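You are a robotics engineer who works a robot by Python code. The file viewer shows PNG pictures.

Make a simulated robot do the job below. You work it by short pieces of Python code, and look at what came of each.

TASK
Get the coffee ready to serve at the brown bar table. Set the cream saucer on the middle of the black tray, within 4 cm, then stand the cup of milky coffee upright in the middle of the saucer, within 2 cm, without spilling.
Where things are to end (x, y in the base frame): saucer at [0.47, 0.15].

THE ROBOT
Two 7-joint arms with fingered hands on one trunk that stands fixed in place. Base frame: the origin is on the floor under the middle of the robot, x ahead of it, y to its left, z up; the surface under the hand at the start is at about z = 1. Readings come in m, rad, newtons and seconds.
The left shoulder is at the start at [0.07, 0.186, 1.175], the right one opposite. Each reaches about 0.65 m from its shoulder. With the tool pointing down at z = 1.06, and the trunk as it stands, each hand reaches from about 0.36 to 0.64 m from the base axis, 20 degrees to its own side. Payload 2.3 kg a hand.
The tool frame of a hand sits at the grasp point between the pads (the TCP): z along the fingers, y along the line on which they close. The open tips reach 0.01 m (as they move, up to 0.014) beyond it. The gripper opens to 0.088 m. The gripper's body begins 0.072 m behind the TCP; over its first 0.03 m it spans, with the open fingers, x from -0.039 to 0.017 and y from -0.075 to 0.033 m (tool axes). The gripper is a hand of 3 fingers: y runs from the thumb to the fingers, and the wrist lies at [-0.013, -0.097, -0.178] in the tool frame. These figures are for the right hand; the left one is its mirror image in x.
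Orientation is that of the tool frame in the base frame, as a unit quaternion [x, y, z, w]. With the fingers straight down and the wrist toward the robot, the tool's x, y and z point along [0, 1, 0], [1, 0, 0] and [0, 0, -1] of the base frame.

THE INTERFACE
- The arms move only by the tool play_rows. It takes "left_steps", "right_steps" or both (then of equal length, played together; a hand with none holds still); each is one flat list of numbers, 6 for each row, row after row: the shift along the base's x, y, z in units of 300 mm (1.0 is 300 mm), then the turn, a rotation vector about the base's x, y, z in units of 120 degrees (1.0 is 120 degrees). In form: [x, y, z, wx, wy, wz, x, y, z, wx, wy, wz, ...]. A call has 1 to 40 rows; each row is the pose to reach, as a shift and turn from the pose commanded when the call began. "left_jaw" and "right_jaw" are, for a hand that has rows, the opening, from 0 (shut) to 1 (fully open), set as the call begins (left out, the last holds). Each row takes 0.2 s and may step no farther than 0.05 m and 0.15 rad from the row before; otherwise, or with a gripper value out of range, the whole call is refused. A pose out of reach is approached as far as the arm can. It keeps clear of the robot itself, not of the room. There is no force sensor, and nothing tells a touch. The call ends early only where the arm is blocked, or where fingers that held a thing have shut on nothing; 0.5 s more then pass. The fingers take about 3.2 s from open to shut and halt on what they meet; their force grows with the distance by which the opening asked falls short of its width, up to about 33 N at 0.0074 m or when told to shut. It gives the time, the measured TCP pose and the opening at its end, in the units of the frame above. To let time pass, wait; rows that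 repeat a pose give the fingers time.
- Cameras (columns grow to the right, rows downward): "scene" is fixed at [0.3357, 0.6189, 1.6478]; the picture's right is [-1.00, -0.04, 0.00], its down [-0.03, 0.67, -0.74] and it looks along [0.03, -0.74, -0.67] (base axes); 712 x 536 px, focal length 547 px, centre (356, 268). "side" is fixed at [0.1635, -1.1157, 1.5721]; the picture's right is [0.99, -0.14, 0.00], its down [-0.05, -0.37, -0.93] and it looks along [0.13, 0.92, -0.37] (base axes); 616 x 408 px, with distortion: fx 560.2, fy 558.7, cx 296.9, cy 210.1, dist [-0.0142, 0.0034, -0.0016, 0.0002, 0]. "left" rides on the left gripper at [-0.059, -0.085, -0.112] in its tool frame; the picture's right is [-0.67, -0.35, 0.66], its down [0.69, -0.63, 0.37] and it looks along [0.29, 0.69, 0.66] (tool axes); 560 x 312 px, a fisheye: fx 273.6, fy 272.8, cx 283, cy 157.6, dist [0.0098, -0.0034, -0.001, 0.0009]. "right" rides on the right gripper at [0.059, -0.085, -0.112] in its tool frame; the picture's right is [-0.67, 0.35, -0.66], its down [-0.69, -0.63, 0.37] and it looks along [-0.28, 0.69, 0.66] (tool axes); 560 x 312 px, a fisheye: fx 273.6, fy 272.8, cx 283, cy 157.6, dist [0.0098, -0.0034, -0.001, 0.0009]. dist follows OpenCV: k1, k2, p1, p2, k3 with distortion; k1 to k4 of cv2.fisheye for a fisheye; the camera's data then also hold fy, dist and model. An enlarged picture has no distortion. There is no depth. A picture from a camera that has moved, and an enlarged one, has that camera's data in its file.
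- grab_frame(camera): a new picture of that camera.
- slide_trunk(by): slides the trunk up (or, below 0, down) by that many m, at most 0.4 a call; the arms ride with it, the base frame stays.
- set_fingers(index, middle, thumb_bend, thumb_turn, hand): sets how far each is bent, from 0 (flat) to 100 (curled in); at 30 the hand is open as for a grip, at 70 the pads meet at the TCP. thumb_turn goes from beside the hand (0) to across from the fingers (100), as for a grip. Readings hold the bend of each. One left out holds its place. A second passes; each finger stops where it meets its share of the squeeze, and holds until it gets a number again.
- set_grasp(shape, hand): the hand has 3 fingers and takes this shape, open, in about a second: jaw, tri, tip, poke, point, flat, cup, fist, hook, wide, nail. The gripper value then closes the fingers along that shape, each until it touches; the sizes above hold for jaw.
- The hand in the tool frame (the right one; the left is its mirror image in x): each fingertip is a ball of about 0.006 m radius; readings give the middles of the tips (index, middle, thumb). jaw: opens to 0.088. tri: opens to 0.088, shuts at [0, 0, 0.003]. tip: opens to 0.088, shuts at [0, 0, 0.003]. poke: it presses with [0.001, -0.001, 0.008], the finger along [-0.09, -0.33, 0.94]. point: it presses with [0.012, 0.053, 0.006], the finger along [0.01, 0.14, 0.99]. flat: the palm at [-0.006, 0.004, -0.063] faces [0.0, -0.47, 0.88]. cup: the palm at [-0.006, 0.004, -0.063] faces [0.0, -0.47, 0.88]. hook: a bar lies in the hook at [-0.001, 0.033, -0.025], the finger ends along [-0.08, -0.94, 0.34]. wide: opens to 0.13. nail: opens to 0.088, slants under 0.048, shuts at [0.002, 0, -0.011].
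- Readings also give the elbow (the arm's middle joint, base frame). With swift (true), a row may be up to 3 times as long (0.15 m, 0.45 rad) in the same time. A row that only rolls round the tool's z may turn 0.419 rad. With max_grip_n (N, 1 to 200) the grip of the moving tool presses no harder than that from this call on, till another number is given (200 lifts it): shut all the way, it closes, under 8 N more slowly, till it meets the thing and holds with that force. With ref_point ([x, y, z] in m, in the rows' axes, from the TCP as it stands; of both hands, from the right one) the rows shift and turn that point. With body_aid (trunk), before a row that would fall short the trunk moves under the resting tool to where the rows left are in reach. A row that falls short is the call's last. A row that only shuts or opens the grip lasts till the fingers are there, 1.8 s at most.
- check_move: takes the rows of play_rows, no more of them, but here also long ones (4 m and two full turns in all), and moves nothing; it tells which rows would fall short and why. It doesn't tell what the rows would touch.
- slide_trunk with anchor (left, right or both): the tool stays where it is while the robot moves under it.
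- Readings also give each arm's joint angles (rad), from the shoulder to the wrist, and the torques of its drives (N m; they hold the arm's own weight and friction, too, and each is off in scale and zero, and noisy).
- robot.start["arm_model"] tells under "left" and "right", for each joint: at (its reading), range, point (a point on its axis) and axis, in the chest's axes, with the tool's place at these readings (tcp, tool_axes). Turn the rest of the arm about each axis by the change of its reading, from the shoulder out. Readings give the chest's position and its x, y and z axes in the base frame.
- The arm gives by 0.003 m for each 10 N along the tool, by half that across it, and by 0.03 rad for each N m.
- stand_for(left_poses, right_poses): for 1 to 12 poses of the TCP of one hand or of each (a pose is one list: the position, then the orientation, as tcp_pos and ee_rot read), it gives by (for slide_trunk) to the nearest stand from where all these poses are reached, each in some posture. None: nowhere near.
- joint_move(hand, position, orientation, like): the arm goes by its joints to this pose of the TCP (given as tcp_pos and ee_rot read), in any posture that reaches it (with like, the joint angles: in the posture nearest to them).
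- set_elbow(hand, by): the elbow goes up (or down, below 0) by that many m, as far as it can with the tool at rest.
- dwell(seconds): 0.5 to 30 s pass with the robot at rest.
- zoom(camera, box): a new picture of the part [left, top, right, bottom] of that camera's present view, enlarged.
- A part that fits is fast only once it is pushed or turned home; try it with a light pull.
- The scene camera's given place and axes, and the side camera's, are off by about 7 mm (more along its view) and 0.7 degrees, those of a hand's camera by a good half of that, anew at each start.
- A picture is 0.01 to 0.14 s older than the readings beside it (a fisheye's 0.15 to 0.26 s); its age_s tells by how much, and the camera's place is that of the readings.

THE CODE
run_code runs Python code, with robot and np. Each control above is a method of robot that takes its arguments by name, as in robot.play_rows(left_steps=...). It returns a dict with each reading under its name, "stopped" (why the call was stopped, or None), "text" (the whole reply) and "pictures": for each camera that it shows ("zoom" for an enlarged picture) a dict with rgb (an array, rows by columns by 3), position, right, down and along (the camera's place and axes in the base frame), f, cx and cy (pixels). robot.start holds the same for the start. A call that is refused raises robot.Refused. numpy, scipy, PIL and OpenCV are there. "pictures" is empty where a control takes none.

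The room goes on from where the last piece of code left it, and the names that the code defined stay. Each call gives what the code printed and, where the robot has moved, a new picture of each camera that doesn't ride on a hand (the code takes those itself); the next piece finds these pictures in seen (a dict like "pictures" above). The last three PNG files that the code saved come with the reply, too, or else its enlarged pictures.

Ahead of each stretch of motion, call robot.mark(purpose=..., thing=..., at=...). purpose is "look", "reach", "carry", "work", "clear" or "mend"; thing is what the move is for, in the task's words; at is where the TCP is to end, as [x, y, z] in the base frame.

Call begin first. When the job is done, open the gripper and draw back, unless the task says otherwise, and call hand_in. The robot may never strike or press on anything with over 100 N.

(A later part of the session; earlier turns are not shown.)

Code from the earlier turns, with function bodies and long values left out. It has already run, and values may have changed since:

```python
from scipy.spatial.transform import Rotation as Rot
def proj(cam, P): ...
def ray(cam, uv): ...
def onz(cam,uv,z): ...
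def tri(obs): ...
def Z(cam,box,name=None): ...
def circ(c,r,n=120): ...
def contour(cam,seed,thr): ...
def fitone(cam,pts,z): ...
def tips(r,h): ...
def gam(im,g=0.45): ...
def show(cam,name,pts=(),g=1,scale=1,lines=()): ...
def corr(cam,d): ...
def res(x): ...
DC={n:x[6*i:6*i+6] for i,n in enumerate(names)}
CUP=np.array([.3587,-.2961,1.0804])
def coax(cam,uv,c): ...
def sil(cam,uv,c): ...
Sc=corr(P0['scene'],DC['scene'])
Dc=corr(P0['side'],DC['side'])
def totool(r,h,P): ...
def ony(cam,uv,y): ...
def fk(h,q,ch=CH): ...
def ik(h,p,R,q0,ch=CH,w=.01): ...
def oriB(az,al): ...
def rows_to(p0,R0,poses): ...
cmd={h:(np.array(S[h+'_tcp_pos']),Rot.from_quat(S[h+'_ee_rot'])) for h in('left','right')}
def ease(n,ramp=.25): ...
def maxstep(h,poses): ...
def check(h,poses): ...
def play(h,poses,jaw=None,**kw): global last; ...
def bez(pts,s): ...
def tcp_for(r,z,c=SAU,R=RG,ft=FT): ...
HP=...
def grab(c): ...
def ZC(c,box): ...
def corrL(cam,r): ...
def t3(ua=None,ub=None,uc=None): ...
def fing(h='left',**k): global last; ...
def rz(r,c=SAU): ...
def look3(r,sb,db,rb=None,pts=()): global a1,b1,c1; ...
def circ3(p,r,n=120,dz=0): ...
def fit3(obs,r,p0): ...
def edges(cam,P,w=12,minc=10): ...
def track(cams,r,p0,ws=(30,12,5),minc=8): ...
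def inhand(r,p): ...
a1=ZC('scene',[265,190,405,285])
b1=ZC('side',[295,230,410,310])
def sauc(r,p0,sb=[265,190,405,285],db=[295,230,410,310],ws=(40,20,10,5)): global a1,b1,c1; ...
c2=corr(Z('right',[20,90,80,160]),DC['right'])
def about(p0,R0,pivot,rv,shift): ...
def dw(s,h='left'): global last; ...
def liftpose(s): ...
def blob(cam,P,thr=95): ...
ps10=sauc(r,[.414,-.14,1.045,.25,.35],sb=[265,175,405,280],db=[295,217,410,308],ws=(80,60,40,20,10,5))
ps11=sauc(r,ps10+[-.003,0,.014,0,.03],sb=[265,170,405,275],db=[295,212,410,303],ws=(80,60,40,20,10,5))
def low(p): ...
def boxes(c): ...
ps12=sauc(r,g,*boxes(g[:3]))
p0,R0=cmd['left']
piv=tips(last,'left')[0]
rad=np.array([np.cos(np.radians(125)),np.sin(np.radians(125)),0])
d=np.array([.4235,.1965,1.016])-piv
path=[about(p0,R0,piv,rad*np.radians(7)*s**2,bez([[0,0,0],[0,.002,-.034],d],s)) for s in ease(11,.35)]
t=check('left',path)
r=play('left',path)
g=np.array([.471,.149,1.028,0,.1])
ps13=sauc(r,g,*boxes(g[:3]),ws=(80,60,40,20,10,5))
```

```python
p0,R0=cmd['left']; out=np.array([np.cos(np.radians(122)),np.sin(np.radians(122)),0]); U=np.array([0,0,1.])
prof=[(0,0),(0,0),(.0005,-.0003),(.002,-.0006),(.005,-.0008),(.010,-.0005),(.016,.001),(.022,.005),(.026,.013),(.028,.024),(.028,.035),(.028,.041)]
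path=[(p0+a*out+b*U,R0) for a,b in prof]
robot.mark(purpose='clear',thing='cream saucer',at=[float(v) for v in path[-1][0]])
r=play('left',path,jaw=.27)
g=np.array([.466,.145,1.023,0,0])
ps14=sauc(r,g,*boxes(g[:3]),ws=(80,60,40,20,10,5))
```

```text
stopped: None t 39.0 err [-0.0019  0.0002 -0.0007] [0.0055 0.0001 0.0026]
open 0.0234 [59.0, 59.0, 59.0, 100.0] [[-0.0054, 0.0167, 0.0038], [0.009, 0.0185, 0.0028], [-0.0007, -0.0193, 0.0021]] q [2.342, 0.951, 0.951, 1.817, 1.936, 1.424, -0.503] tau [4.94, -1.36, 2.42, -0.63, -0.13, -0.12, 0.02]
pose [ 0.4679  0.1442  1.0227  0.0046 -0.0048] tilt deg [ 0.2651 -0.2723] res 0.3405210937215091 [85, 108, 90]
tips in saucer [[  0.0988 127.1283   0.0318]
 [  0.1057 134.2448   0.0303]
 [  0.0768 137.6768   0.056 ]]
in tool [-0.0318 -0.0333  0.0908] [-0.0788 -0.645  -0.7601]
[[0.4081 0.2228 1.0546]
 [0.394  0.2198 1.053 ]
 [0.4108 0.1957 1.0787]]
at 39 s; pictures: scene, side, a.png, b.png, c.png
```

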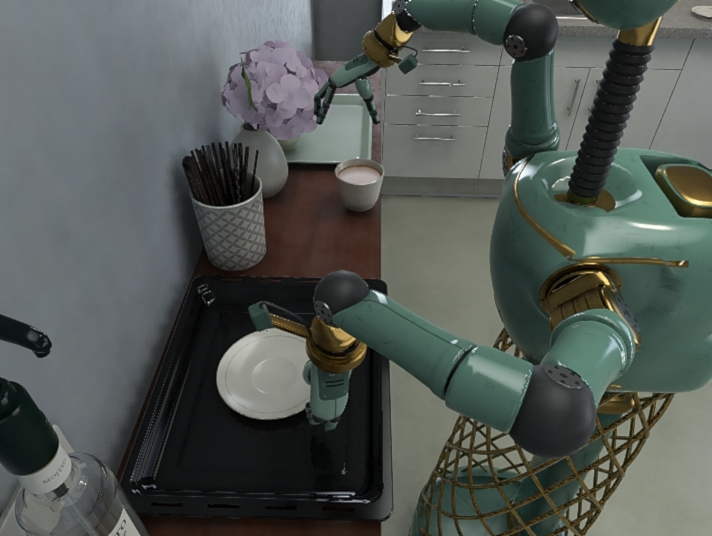

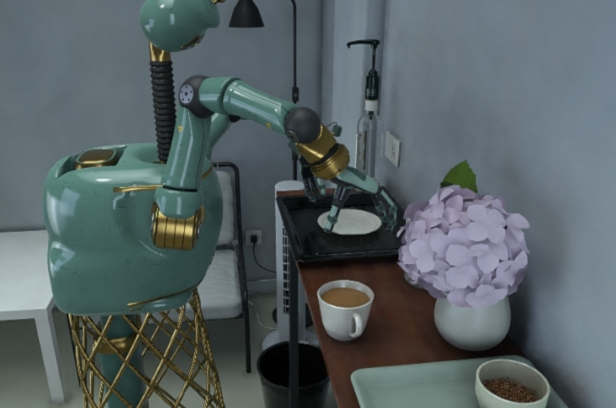

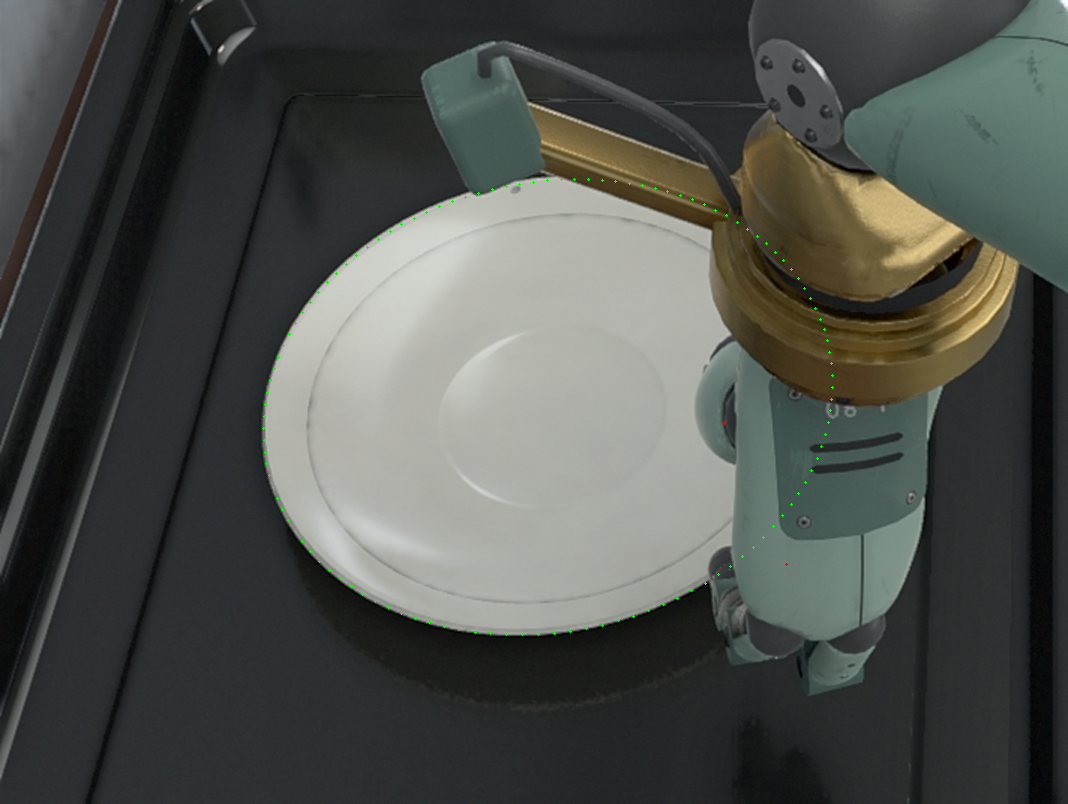

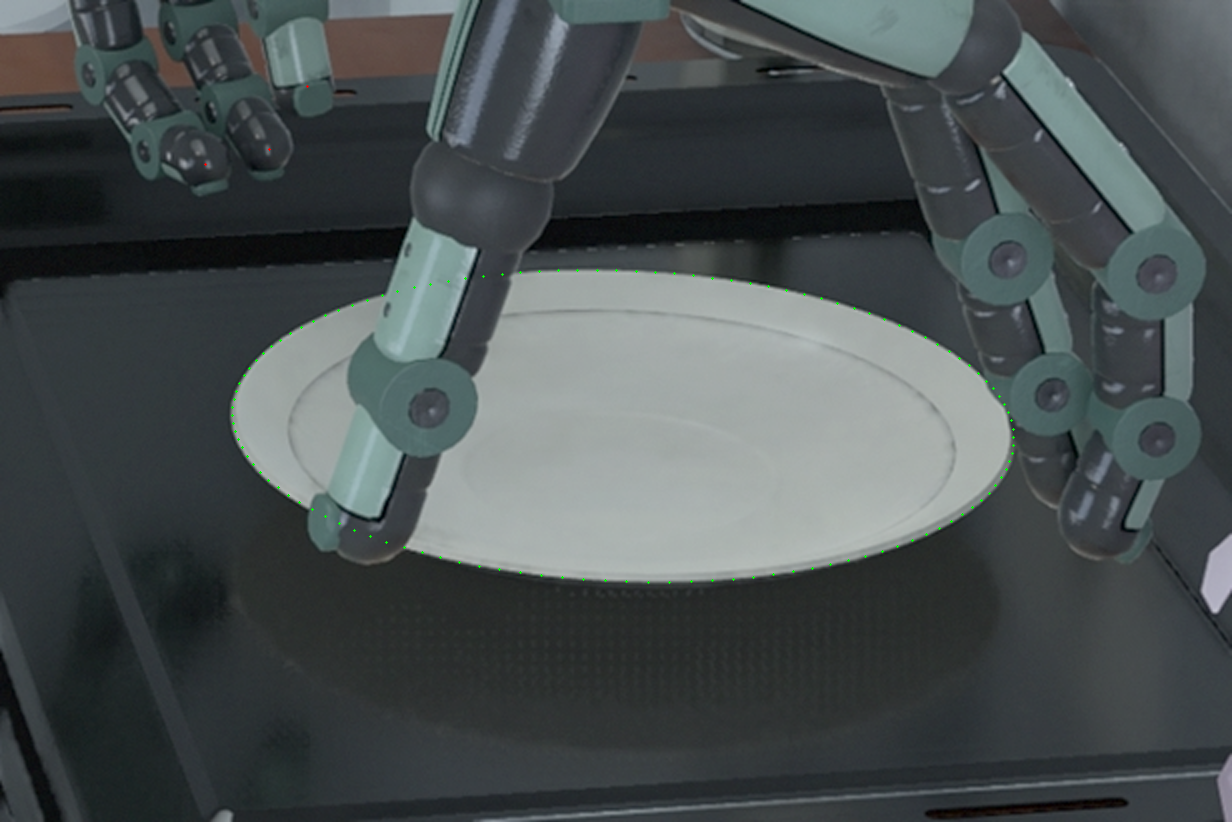

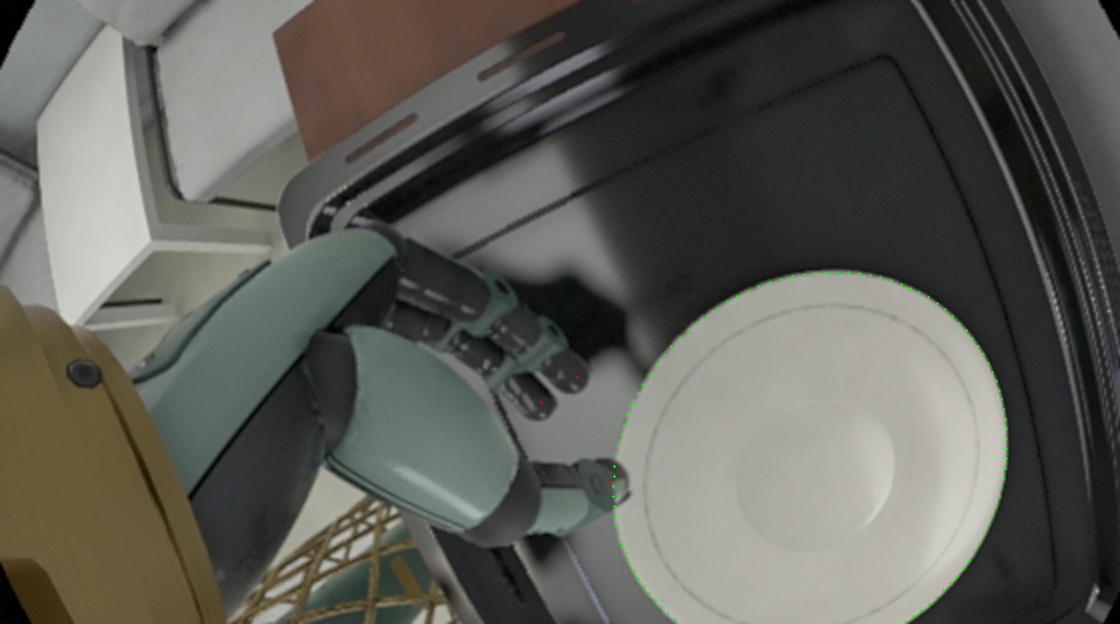

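```python
from scipy.spatial.transform import Slerp
def oriC(psi,beta):
    psi,beta=np.radians([psi,beta]); z=np.array([np.cos(psi)*np.cos(beta),np.sin(psi)*np.cos(beta),-np.sin(beta)]); y=np.array([-np.sin(psi),np.cos(psi),0])
    return Rot.from_matrix(np.c_[np.cross(y,z),y,z])
def slerp(A,B,s): return Rot.from_rotvec((B*A.inv()).as_rotvec()*s)*A
def cupfit(p0,extra=()):
    global a1,b1
    bx=[]
    for cam in (Sc,Dc):
        Uu=proj(cam,np.r_[circ(p0[:3]+np.array([0,0,.02]),.085),circ(p0[:3]-np.array([0,0,.09]),.06)]); bx.append([int(v) for v in np.r_[Uu.min(0),Uu.max(0)]])
    a1=ZC('scene',bx[0]); b1=ZC('side',bx[1]); return a1,b1
cupfit(CUP); show(a1,'a',g=.7,scale=1.2,pts=[circ(CUP,.0484)]); show(b1,'b',g=.7,scale=1.5,pts=[circ(CUP,.0484)])
p0,R0=cmd['left']
for psi,beta in ((-85,13),(-95,13),(-105,13),(-95,20)):
    R=oriC(psi,beta); zt_=R.apply([0,0,1]); gp=np.r_[CUP[:2],1.058]+.002*zt_; pre=gp-.075*zt_; pl=np.r_[ps14[:2],1.068]
    path=[(bez([p0,p0+[0,-.03,.06],pre+[0,.10,.05],pre],s),slerp(R0,R,s)) for s in ease(20)]
    rest=[(gp,R),(gp+[0,0,.05],R),((gp+pl)/2+[0,0,.05],R),(pl+[0,0,.04],R),(pl,R),(pl-.07*zt_,R)]
    print(psi,beta,maxstep('left',path),check('left',path+rest))
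    q=np.array(last['left_joint angles'])
    for i,(P,Q) in enumerate(path+rest):
        q,e=ik('left',P,Q,q)
        if i>=19: print('   ',q.round(2),round(e,3),'elbow',fk('left',q)[2][3],'wrist',P+Q.apply(HP[6]))
```

```text
-85 13 (np.float64(0.0365451993390632), 0.11234732769234436) every row is in reach
left fingertips at the last pose, as now bent (base frame): [[0.478, 0.21, 1.087], [0.478, 0.214, 1.074], [0.442, 0.209, 1.083]]
    [ 1.83 -0.24  1.06  1.81  0.03  1.09  0.45] 0.0 elbow [0.2827 0.1135 1.2198] wrist [ 0.2405 -0.058   1.1018]
    [ 1.12 -0.35  1.56  1.36 -0.17  0.89 -0.35] 0.022 elbow [0.2555 0.0864 1.0843] wrist [ 0.2469 -0.1308  1.0849]
    [ 1.35 -0.35  1.57  1.43  0.04  0.96 -0.32] 0.027 elbow [0.2713 0.0864 1.1294] wrist [ 0.2469 -0.1308  1.1349]
    [ 1.42  0.61  1.58  2.13  0.13  0.71 -0.35] 0.0 elbow [0.2673 0.2997 1.144 ] wrist [0.3014 0.0903 1.1401]
    [ 1.62  1.24  1.34  1.77 -0.03 -0.29 -0.18] 0.0 elbow [0.165  0.3958 1.1746] wrist [0.3559 0.3115 1.1354]
    [ 1.35  1.21  1.5   1.72  0.09 -0.3  -0.41] 0.0 elbow [0.1681 0.3931 1.1515] wrist [0.3559 0.3115 1.0954]
    [ 1.43  1.33  1.47  1.55 -0.   -0.58 -0.3 ] 0.0 elbow [0.1451 0.4034 1.1617] wrist [0.3499 0.3794 1.1111]
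-95 13 (np.float64(0.03640320695792141), 0.11935661428314079) every row is in reach
left fingertips at the last pose, as now bent (base frame): [[0.489, 0.207, 1.087], [0.49, 0.211, 1.074], [0.453, 0.213, 1.083]]
    [ 1.62 -0.04  1.21  1.73 -0.14  0.75  0.21] 0.0 elbow [0.2973 0.1566 1.1781] wrist [ 0.2836 -0.0411  1.1018]
    [ 1.5  -0.35  1.23  1.32 -0.11  0.67  0.15] 0.0 elbow [0.2756 0.0876 1.1519] wrist [ 0.2773 -0.1139  1.0849]
    [ 1.68 -0.33  1.29  1.39  0.09  0.67  0.1 ] 0.0 elbow [0.2777 0.0907 1.1915] wrist [ 0.2773 -0.1139  1.1349]
    [ 1.68  0.63  1.29  2.   -0.12  0.36  0.04] 0.0 elbow [0.2671 0.3032 1.1894] wrist [0.332  0.1072 1.1401]
    [ 1.59  1.14  1.38  1.53 -0.05 -0.6  -0.19] 0.0 elbow [0.1854 0.3852 1.1725] wrist [0.3866 0.3284 1.1354]
    [ 1.42  1.11  1.43  1.48  0.04 -0.61 -0.36] 0.0 elbow [0.1895 0.3817 1.1539] wrist [0.3866 0.3284 1.0954]
    [ 1.47  1.13  1.42  1.19  0.   -0.92 -0.3 ] 0.0 elbow [0.1861 0.3843 1.16  ] wrist [0.3926 0.3963 1.1111]
-105 13 (np.float64(0.03649692032936522), 0.1267932819580109) every row is in reach
left fingertips at the last pose, as now bent (base frame): [[0.499, 0.202, 1.087], [0.501, 0.205, 1.074], [0.465, 0.214, 1.083]]
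    [ 1.44  0.04  1.41  1.55 -0.07  0.34 -0.14] 0.0 elbow [0.2965 0.1741 1.1408] wrist [ 0.3291 -0.0319  1.1018]
    [ 1.35 -0.27  1.41  1.22 -0.1   0.34 -0.14] 0.0 elbow [0.2778 0.1035 1.1244] wrist [ 0.3101 -0.1025  1.0849]
    [ 1.57 -0.26  1.39  1.3   0.1   0.38 -0.13] 0.0 elbow [0.2844 0.1052 1.1703] wrist [ 0.3101 -0.1025  1.1349]
    [ 1.61  0.63  1.37  1.83  0.04  0.02 -0.19] 0.0 elbow [0.2676 0.3032 1.1784] wrist [0.365  0.1186 1.1401]
    [ 1.6   1.    1.33  1.25  0.   -0.92 -0.24] 0.0 elbow [0.2126 0.3666 1.1741] wrist [0.4198 0.3397 1.1354]
    [ 1.47  0.96  1.36  1.19  0.05 -0.93 -0.37] 0.0 elbow [0.2172 0.3618 1.1554] wrist [0.4198 0.3397 1.0954]
    [ 1.47  0.83  1.36  0.63  0.05 -1.35 -0.33] 0.001 elbow [0.2396 0.3398 1.1532] wrist [0.4375 0.4056 1.1111]
-95 20 (np.float64(0.03660435421479667), 0.11877988298191812) every row is in reach
left fingertips at the last pose, as now bent (base frame): [[0.488, 0.204, 1.095], [0.49, 0.209, 1.082], [0.453, 0.21, 1.091]]
    [ 1.75 -0.07  1.22  1.73  0.12  0.72  0.06] 0.0 elbow [0.2938 0.1494 1.2084] wrist [ 0.283  -0.0483  1.1316]
    [ 1.52 -0.35  1.3   1.32  0.14  0.67 -0.15] 0.0 elbow [0.2761 0.0871 1.159 ] wrist [ 0.2769 -0.1185  1.106 ]
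    [ 1.7  -0.34  1.37  1.37  0.35  0.68 -0.22] 0.0 elbow [0.2768 0.0898 1.1968] wrist [ 0.2769 -0.1185  1.156 ]
    [ 1.77  0.61  1.28  2.01  0.25  0.37 -0.3 ] 0.0 elbow [0.2671 0.2994 1.2077] wrist [0.3315 0.1026 1.1613]
    [ 1.91  1.1   1.02  1.56  0.02 -0.57 -0.23] 0.0 elbow [0.1874 0.3819 1.2038] wrist [0.3862 0.3237 1.1567]
    [ 1.73  1.09  1.09  1.53  0.1  -0.56 -0.4 ] 0.0 elbow [0.1928 0.3805 1.1837] wrist [0.3862 0.3237 1.1167]
    [ 1.8   1.13  1.06  1.26  0.04 -0.86 -0.32] 0.0 elbow [0.1854 0.3846 1.1902] wrist [0.392  0.3893 1.1406]
at 39 s; pictures: scene, side, a.png, b.png
```

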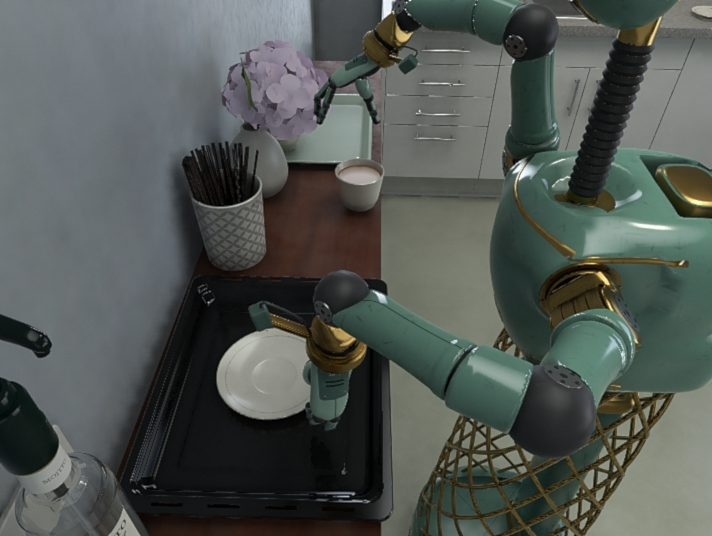

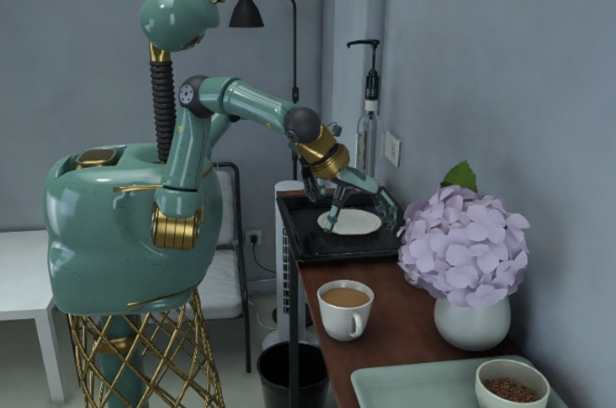

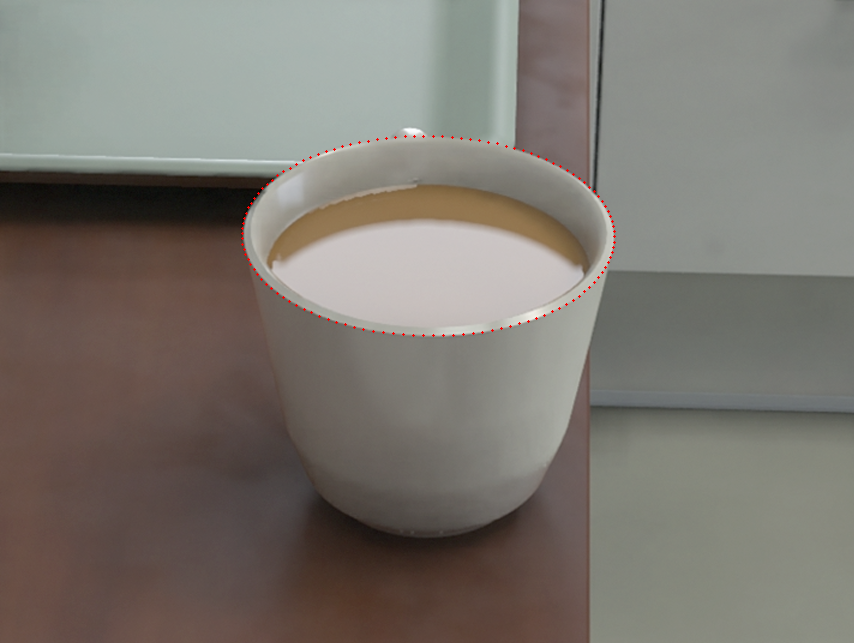

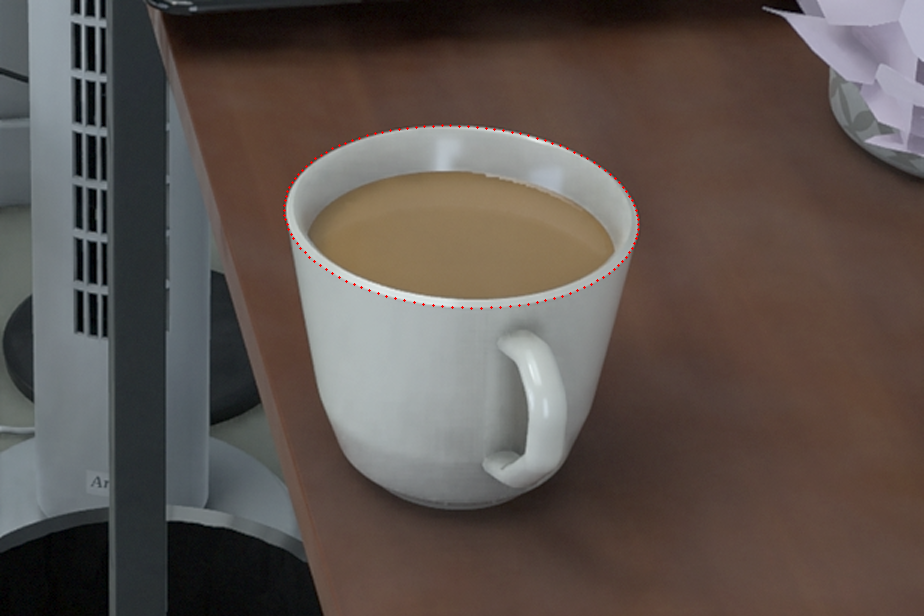

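```python
PSI,BETA=-100,12
RC=oriC(PSI,BETA); zc_=RC.apply([0,0,1]); gp=np.r_[CUP[:2],1.058]+.002*zc_; pre=gp-.07*zc_
p0,R0=cmd['left']
path=[(bez([p0,p0+[0,-.03,.06],pre+[.015,.10,.045],pre],s),slerp(R0,RC,s)) for s in ease(20)]
mins=[]
for i,(P,Q) in enumerate(path):
    y=min(.05,.018+.0028*(i+1))
    pts=np.array([[.01,y,.003],[.012,y+.008,-.01],[.013,.05,-.035],[.015,.027,-.07],[.013,-.05,-.11],[.013,-.097,-.178]]); rad=np.array([.008,.008,.008,.012,.04,.04])
    mins.append(((P+Q.apply(pts))[:,2]-rad).min())
t=check('left',path+[(gp,RC)]); print(np.round(mins,3),maxstep('left',path),t); assert 'every row' in t and min(mins)>1.035
robot.mark(purpose='reach',thing='cup of milky coffee',at=[float(v) for v in gp])
r=play('left',path,jaw=1.0)
r=last=robot.set_grasp(shape='wide',hand='left'); print(r['time'],r['left_opening'],r['left_bend'],r['left_fingertips'])
a1=ZC('scene',[290,130,450,270]); b1=ZC('side',[280,225,420,350]); c1=corr(Z('right',[30,100,280,312]),DC['right'])
T=tips(r,'left'); print(T)
for c,n,s in((a1,'a',1.5),(b1,'b',2),(c1,'c',1.6)): show(c,n,g=.7,scale=s,pts=[T,circ(CUP,.0484)])
```

```text
[1.045 1.046 1.049 1.054 1.059 1.062 1.064 1.066 1.066 1.065 1.065 1.064 1.064 1.063 1.062 1.06  1.056 1.048 1.043 1.042] (np.float64(0.03683298278426566), 0.12309950691092147) every row is in reach
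left fingertips at the last pose, as now bent (base frame): [[0.373, -0.305, 1.061], [0.374, -0.301, 1.048], [0.338, -0.296, 1.057]]
stopped: None t 44.1 err [-0.0025  0.0007 -0.0009] [0.0008 0.0007 0.0044]
open 0.083 [30.0, 30.0, 34.0, 97.0] [[-0.0051, 0.0492, 0.0017], [0.0092, 0.0498, 0.0026], [-0.0001, -0.0501, 0.0013]] q [1.546, 0.002, 1.26, 1.677, -0.218, 0.604, 0.175] tau [5.73, -0.34, 3.24, 0.0, -0.3, 0.18, -0.02]
45.0 0.1284 [15.0, 16.0, 0.0, 100.0] [[-0.0055, 0.0682, -0.0114], [0.0094, 0.0693, -0.0098], [0.0, -0.0702, -0.0126]]
[[ 0.4365 -0.232   1.079 ]
 [ 0.4379 -0.2306  1.0641]
 [ 0.3005 -0.2061  1.0738]]
at 45 s; pictures: scene, side, a.png, b.png, c.png
```

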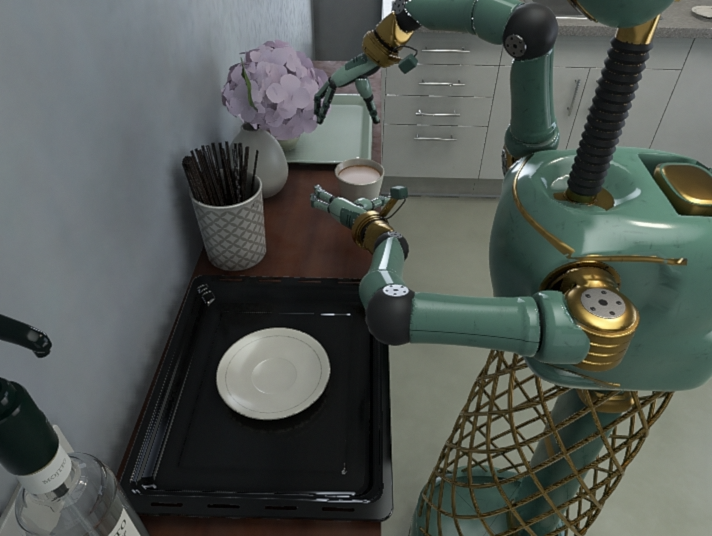

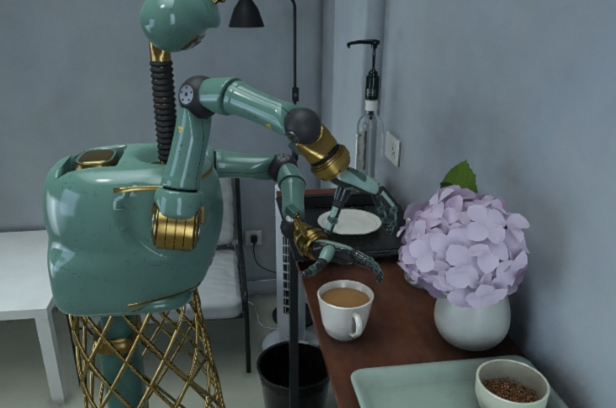

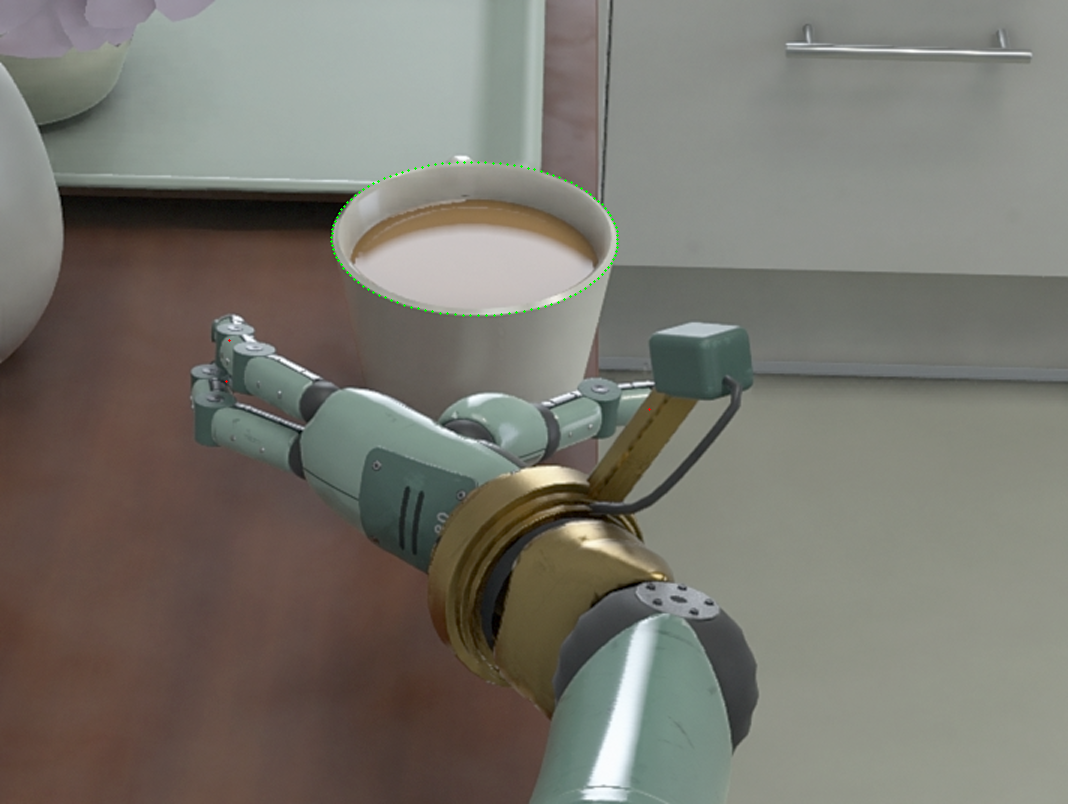

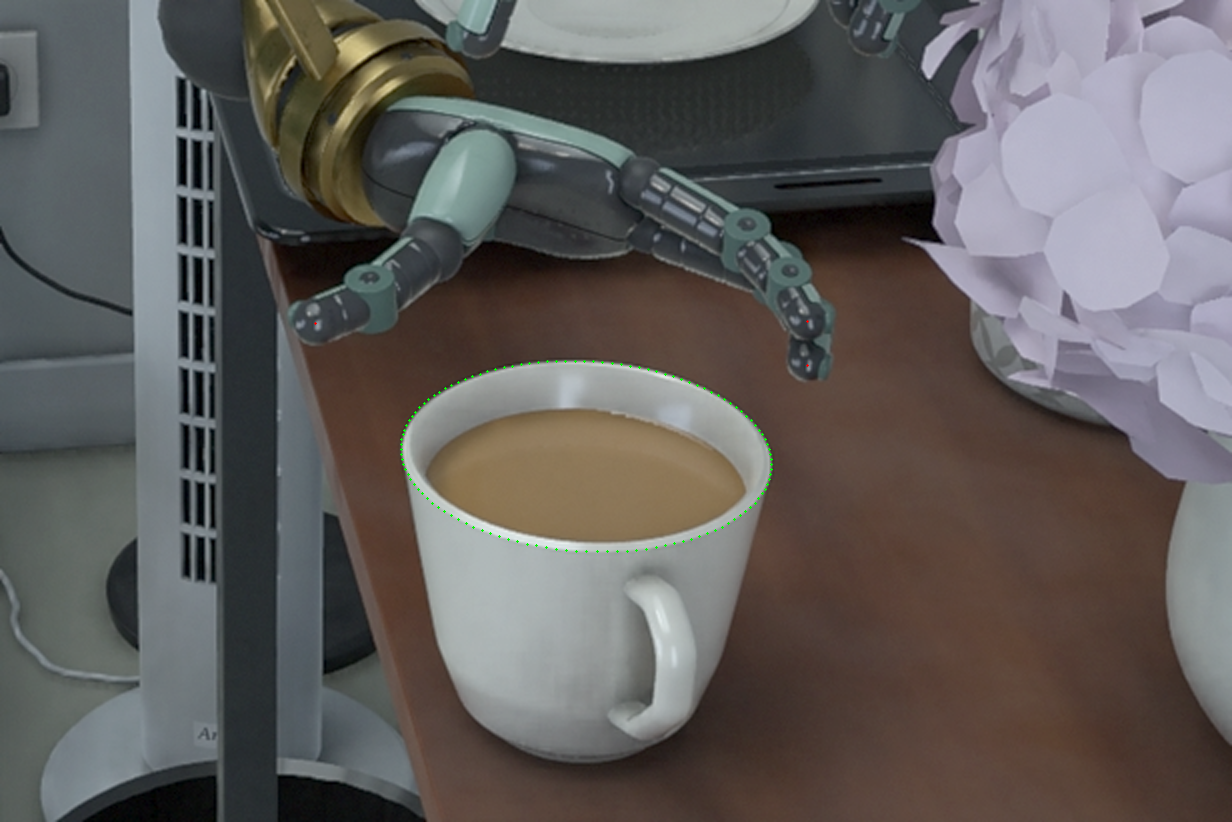

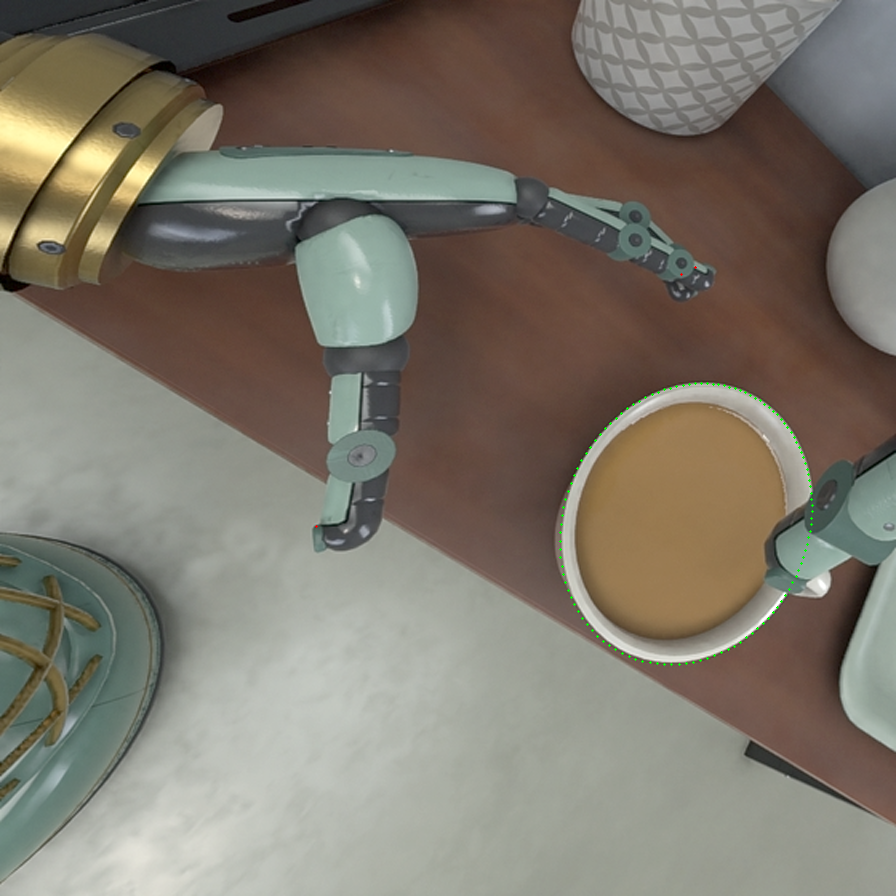

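```python
def t3(ua=None,ub=None,uc=None,sc=(1.5,2,1.6)):
    ob=[(c,(np.array(u)+.5)/s-.5) for c,u,s in zip((a1,b1,c1),(ua,ub,uc),sc) if u is not None]
    p,e=tri(ob); return p,cmd['left'][1].inv().apply(p-cmd['left'][0]),np.round(e,4)
print('itip',t3((230,330),(803,318),(700,279)))
print('mtip',t3(None,(808,359),(682,288)))
print('ttip',t3(None,(315,322),(350,527)))
print('tIP',t3((598,408),(371,297),(358,460)))
print('tMCP',t3((535,432),(432,250),(366,360)))
print('tCMC',t3((470,440),(485,160),(345,228)))
print('iMCP',t3((323,405),(643,185),(531,198)))
print('iPIP',t3((252,368),(745,240),(630,243)))
print('iDIP',t3((233,343),(787,286),(677,265)))
print('mPIP',t3((213,417),None,(631,219)))
cl_=corrL(grab('left'),last); show(cl_,'c',g=.7,scale=2,pts=[tips(last,'left'),circ(CUP,.0484)])
print(last['left_tcp_pos'],cmd['left'][0])
```

```text
itip (array([ 0.4346, -0.236 ,  1.0807]), array([-0.0072,  0.0643, -0.0075]), array([0.0019, 0.0014, 0.002 ]))
mtip (array([ 0.4343, -0.2349,  1.0671]), array([ 0.0064,  0.0638, -0.0056]), array([0.0026, 0.0026]))
ttip (array([ 0.3016, -0.2122,  1.0776]), array([-0.004 , -0.0708, -0.0072]), array([0.0021, 0.0021]))
tIP (array([ 0.3171, -0.2005,  1.0779]), array([-0.0014, -0.0576, -0.0212]), array([0.0002, 0.0003, 0.0002]))
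tMCP (array([ 0.3375, -0.1812,  1.0817]), array([-0.0004, -0.0408, -0.0441]), array([0.0008, 0.0009, 0.0001]))
tCMC (array([ 0.3579, -0.153 ,  1.0972]), array([-0.0091, -0.0257, -0.0779]), array([0.0018, 0.0018, 0.0014]))
iMCP (array([ 0.4025, -0.1735,  1.0953]), array([-0.0098,  0.0219, -0.0653]), array([0.0006, 0.0005, 0.001 ]))
iPIP (array([ 0.4242, -0.2048,  1.088 ]), array([-0.0083,  0.0486, -0.0373]), array([0.0024, 0.0031, 0.0043]))
iDIP (array([ 0.4321, -0.2244,  1.0838]), array([-0.0079,  0.0599, -0.0189]), array([0.0023, 0.0022, 0.0034]))
mPIP (array([ 0.4386, -0.1986,  1.0717]), array([ 0.0094,  0.0617, -0.0424]), array([0.0005, 0.0005]))
[0.3676, -0.2302, 1.0712] [ 0.3703 -0.2306  1.0721]
at 45 s; pictures: c.png
```

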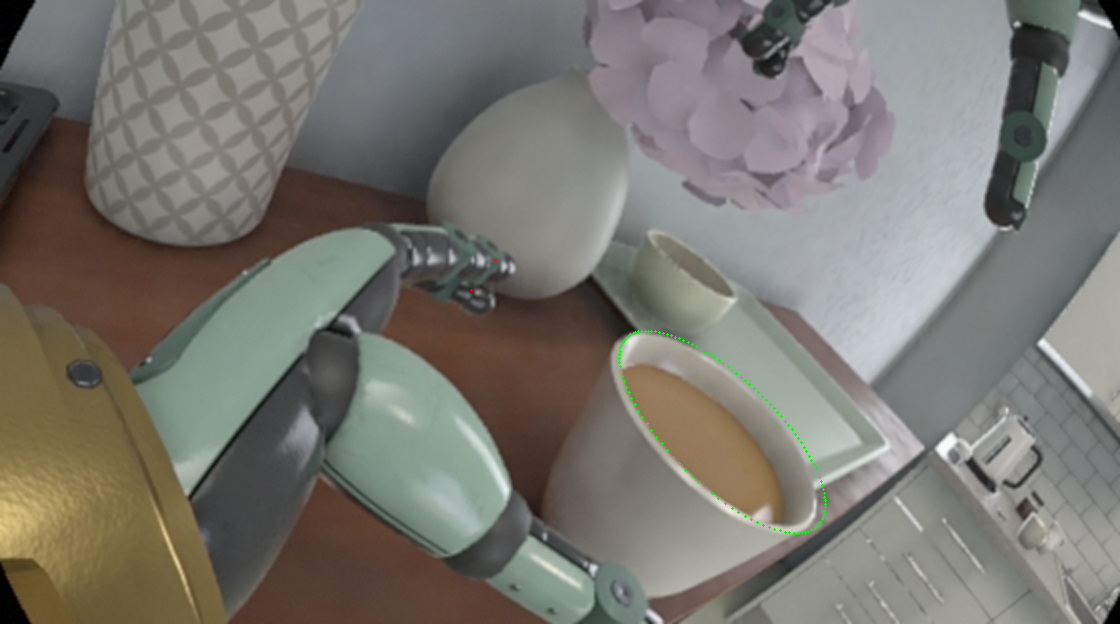

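```python
gp=np.r_[CUP[:2],1.056]+RC.apply([0,.001,0])
p0,R0=cmd['left']
path=[(p0+(gp-p0)*s,RC) for s in ease(9,.4)]
robot.mark(purpose='reach',thing='cup of milky coffee',at=[float(v) for v in gp])
r=play('left',path)
def cuplook(r,p0,right=True,ws=(16,8,4)):
    global c1,c2
    cupfit(np.array(p0)); c2=corrL(grab('left'),r)
    p=track([a1,b1],.0484,p0,ws=ws,minc=4)
    c1=corr(Z('right',[90,160,280,312]),DC['right']) if right else c2
    T=tips(r,'left')
    for c,n,s in((a1,'a',1.4),(b1,'b',1.8),(c1,'c',1.8)): show(c,n,g=.7,scale=s,pts=[T,circ3(p,.0484,60),circ3(p,.025,40,-.0793)])
    inhand(r,p); return p
pc0=cuplook(r,np.r_[CUP,0,0])
```

```text
stopped: None t 47.3 err [-0.0021  0.0008 -0.0008] [ 0.0017 -0.0003  0.0034]
open 0.1297 [13.0, 15.0, 0.0, 100.0] [[-0.0054, 0.0703, -0.0119], [0.0094, 0.0711, -0.0118], [-0.0006, -0.0711, -0.013]] q [1.464, -0.286, 1.251, 1.344, -0.213, 0.569, 0.182] tau [5.96, -0.77, 2.9, -0.21, -0.22, 0.17, -0.04]
pose [ 0.3587 -0.2961  1.0803 -0.0001 -0.0015] tilt deg [-0.0053 -0.0886] res 0.31891829708581265 [108, 118]
tips in saucer [[  0.0699  -0.8455  -0.0175]
 [  0.0712   1.442   -0.032 ]
 [  0.0735 160.0242  -0.0217]]
in tool [-0.0247  0.0012 -0.0049] [-0.9778 -0.0016 -0.2094]
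at 47 s; pictures: scene, side, a.png, b.png, c.png
```

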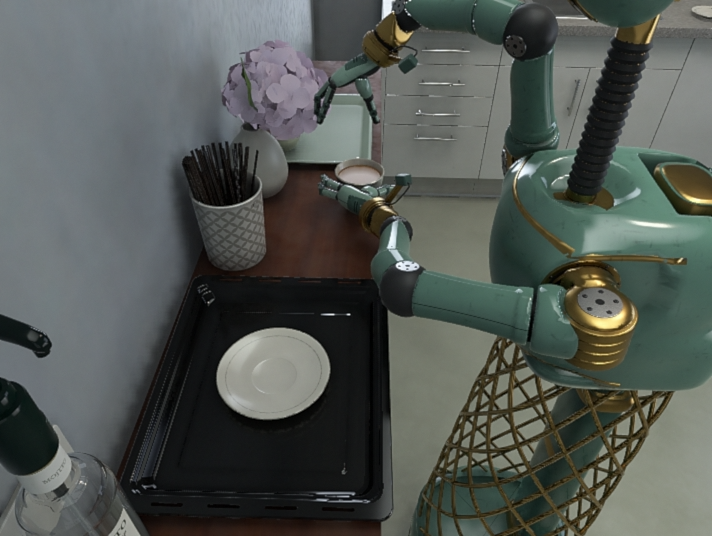

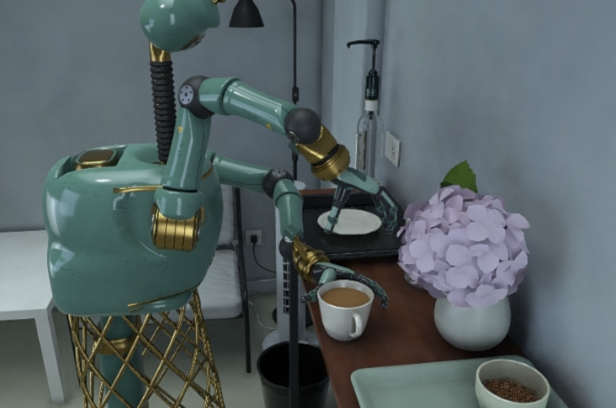

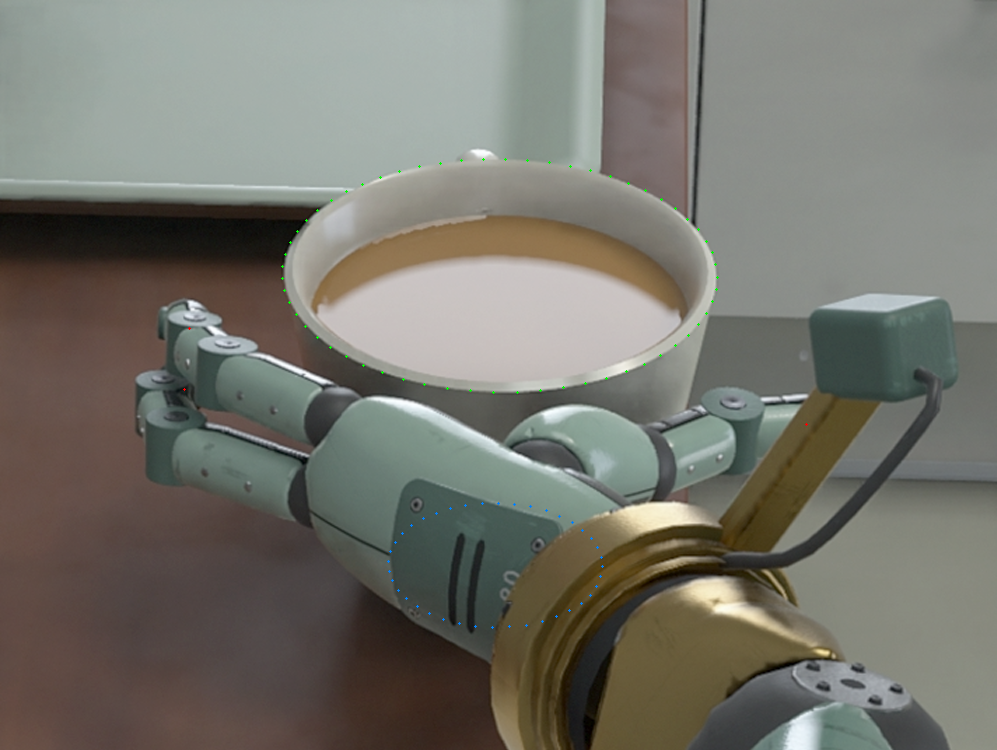

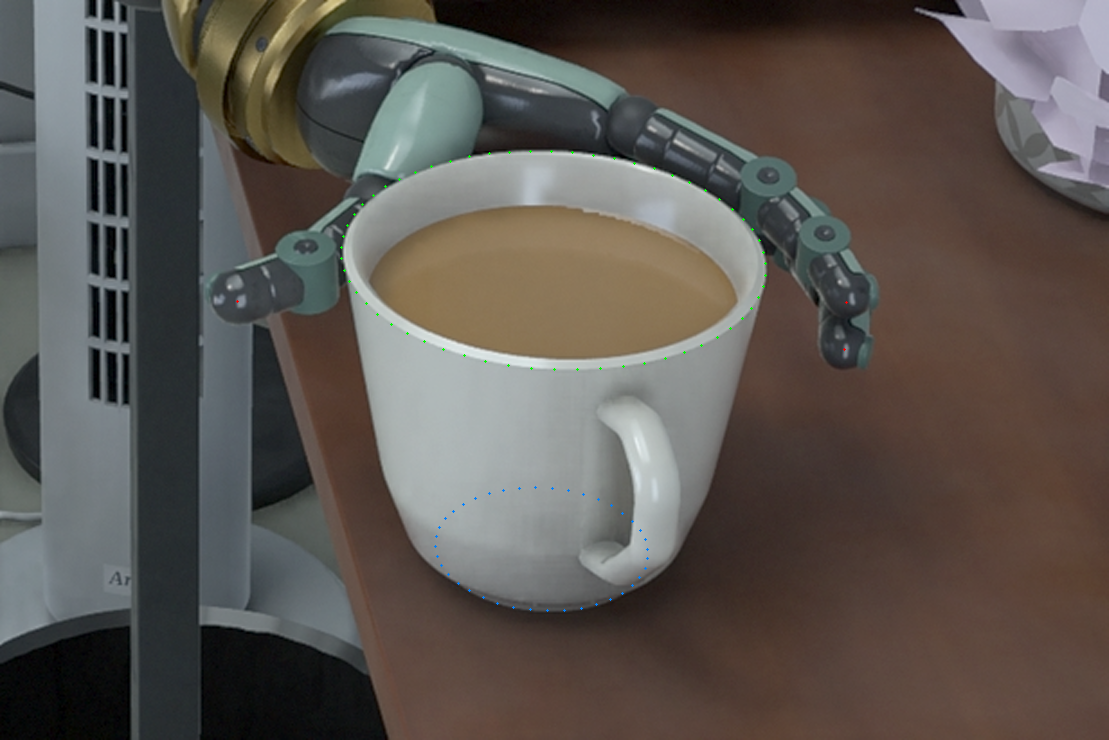

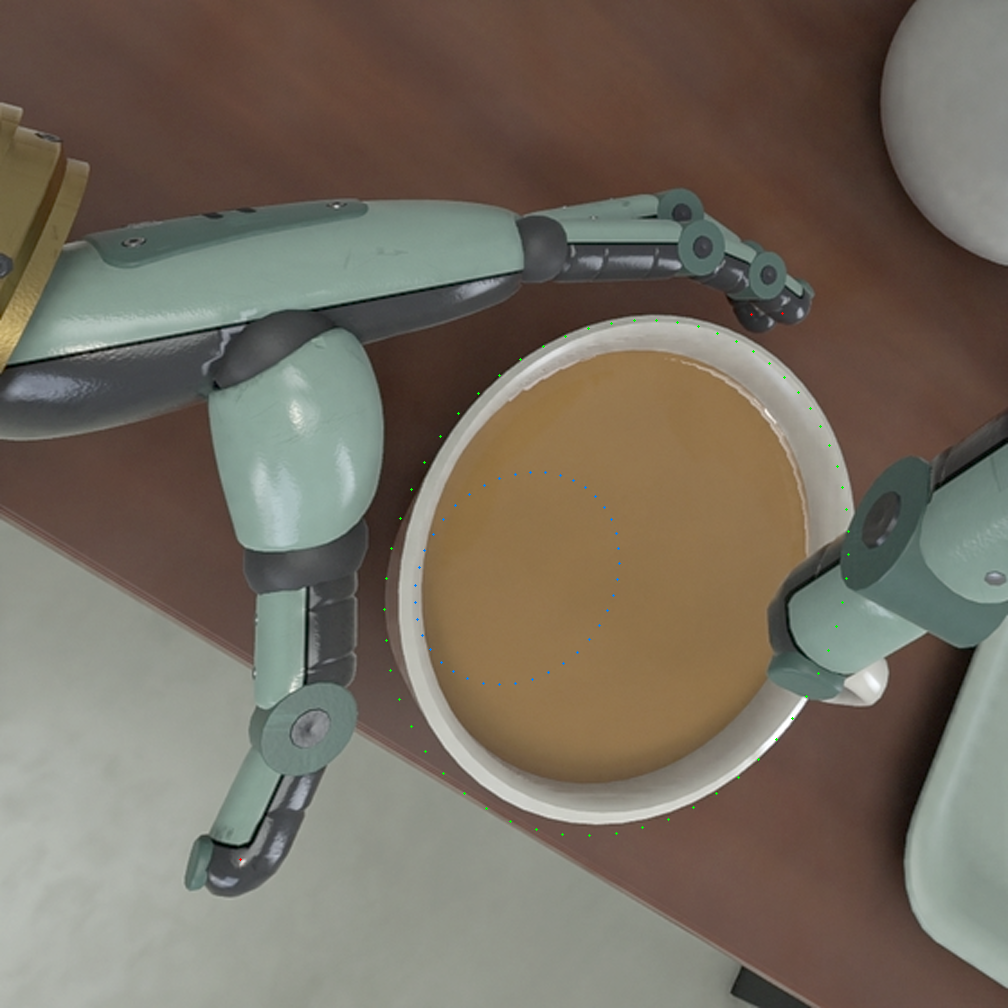

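```python
r=play('left',[cmd['left']],jaw=0.0,max_grip_n=20)
pc1=cuplook(r,pc0,ws=(30,16,8,4))
```

```text
stopped: None t 50.0 err [-0.0023  0.0013 -0.0006] [-0.0011  0.0011  0.0024]
open 0.0799 [31.0, 35.0, 37.0, 97.0] [[-0.0054, 0.0509, 0.0016], [0.0102, 0.0458, 0.0034], [0.0004, -0.048, 0.0016]] q [1.466, -0.286, 1.251, 1.346, -0.211, 0.571, 0.182] tau [5.28, -1.3, 3.12, -0.05, -0.35, 0.04, -0.01]
pose [ 0.3564 -0.2982  1.0807  0.0163 -0.0035] tilt deg [ 0.932  -0.2025] res 0.23553744272670843 [107, 110]
tips in saucer [[  0.0514  -9.4632  -0.0204]
 [  0.0463  -7.9293  -0.0361]
 [  0.0476 168.3753  -0.026 ]]
in tool [-0.0254 -0.0005 -0.0019] [-0.9817 -0.0016 -0.1904]
at 51 s; pictures: scene, side, a.png, b.png, c.png
```

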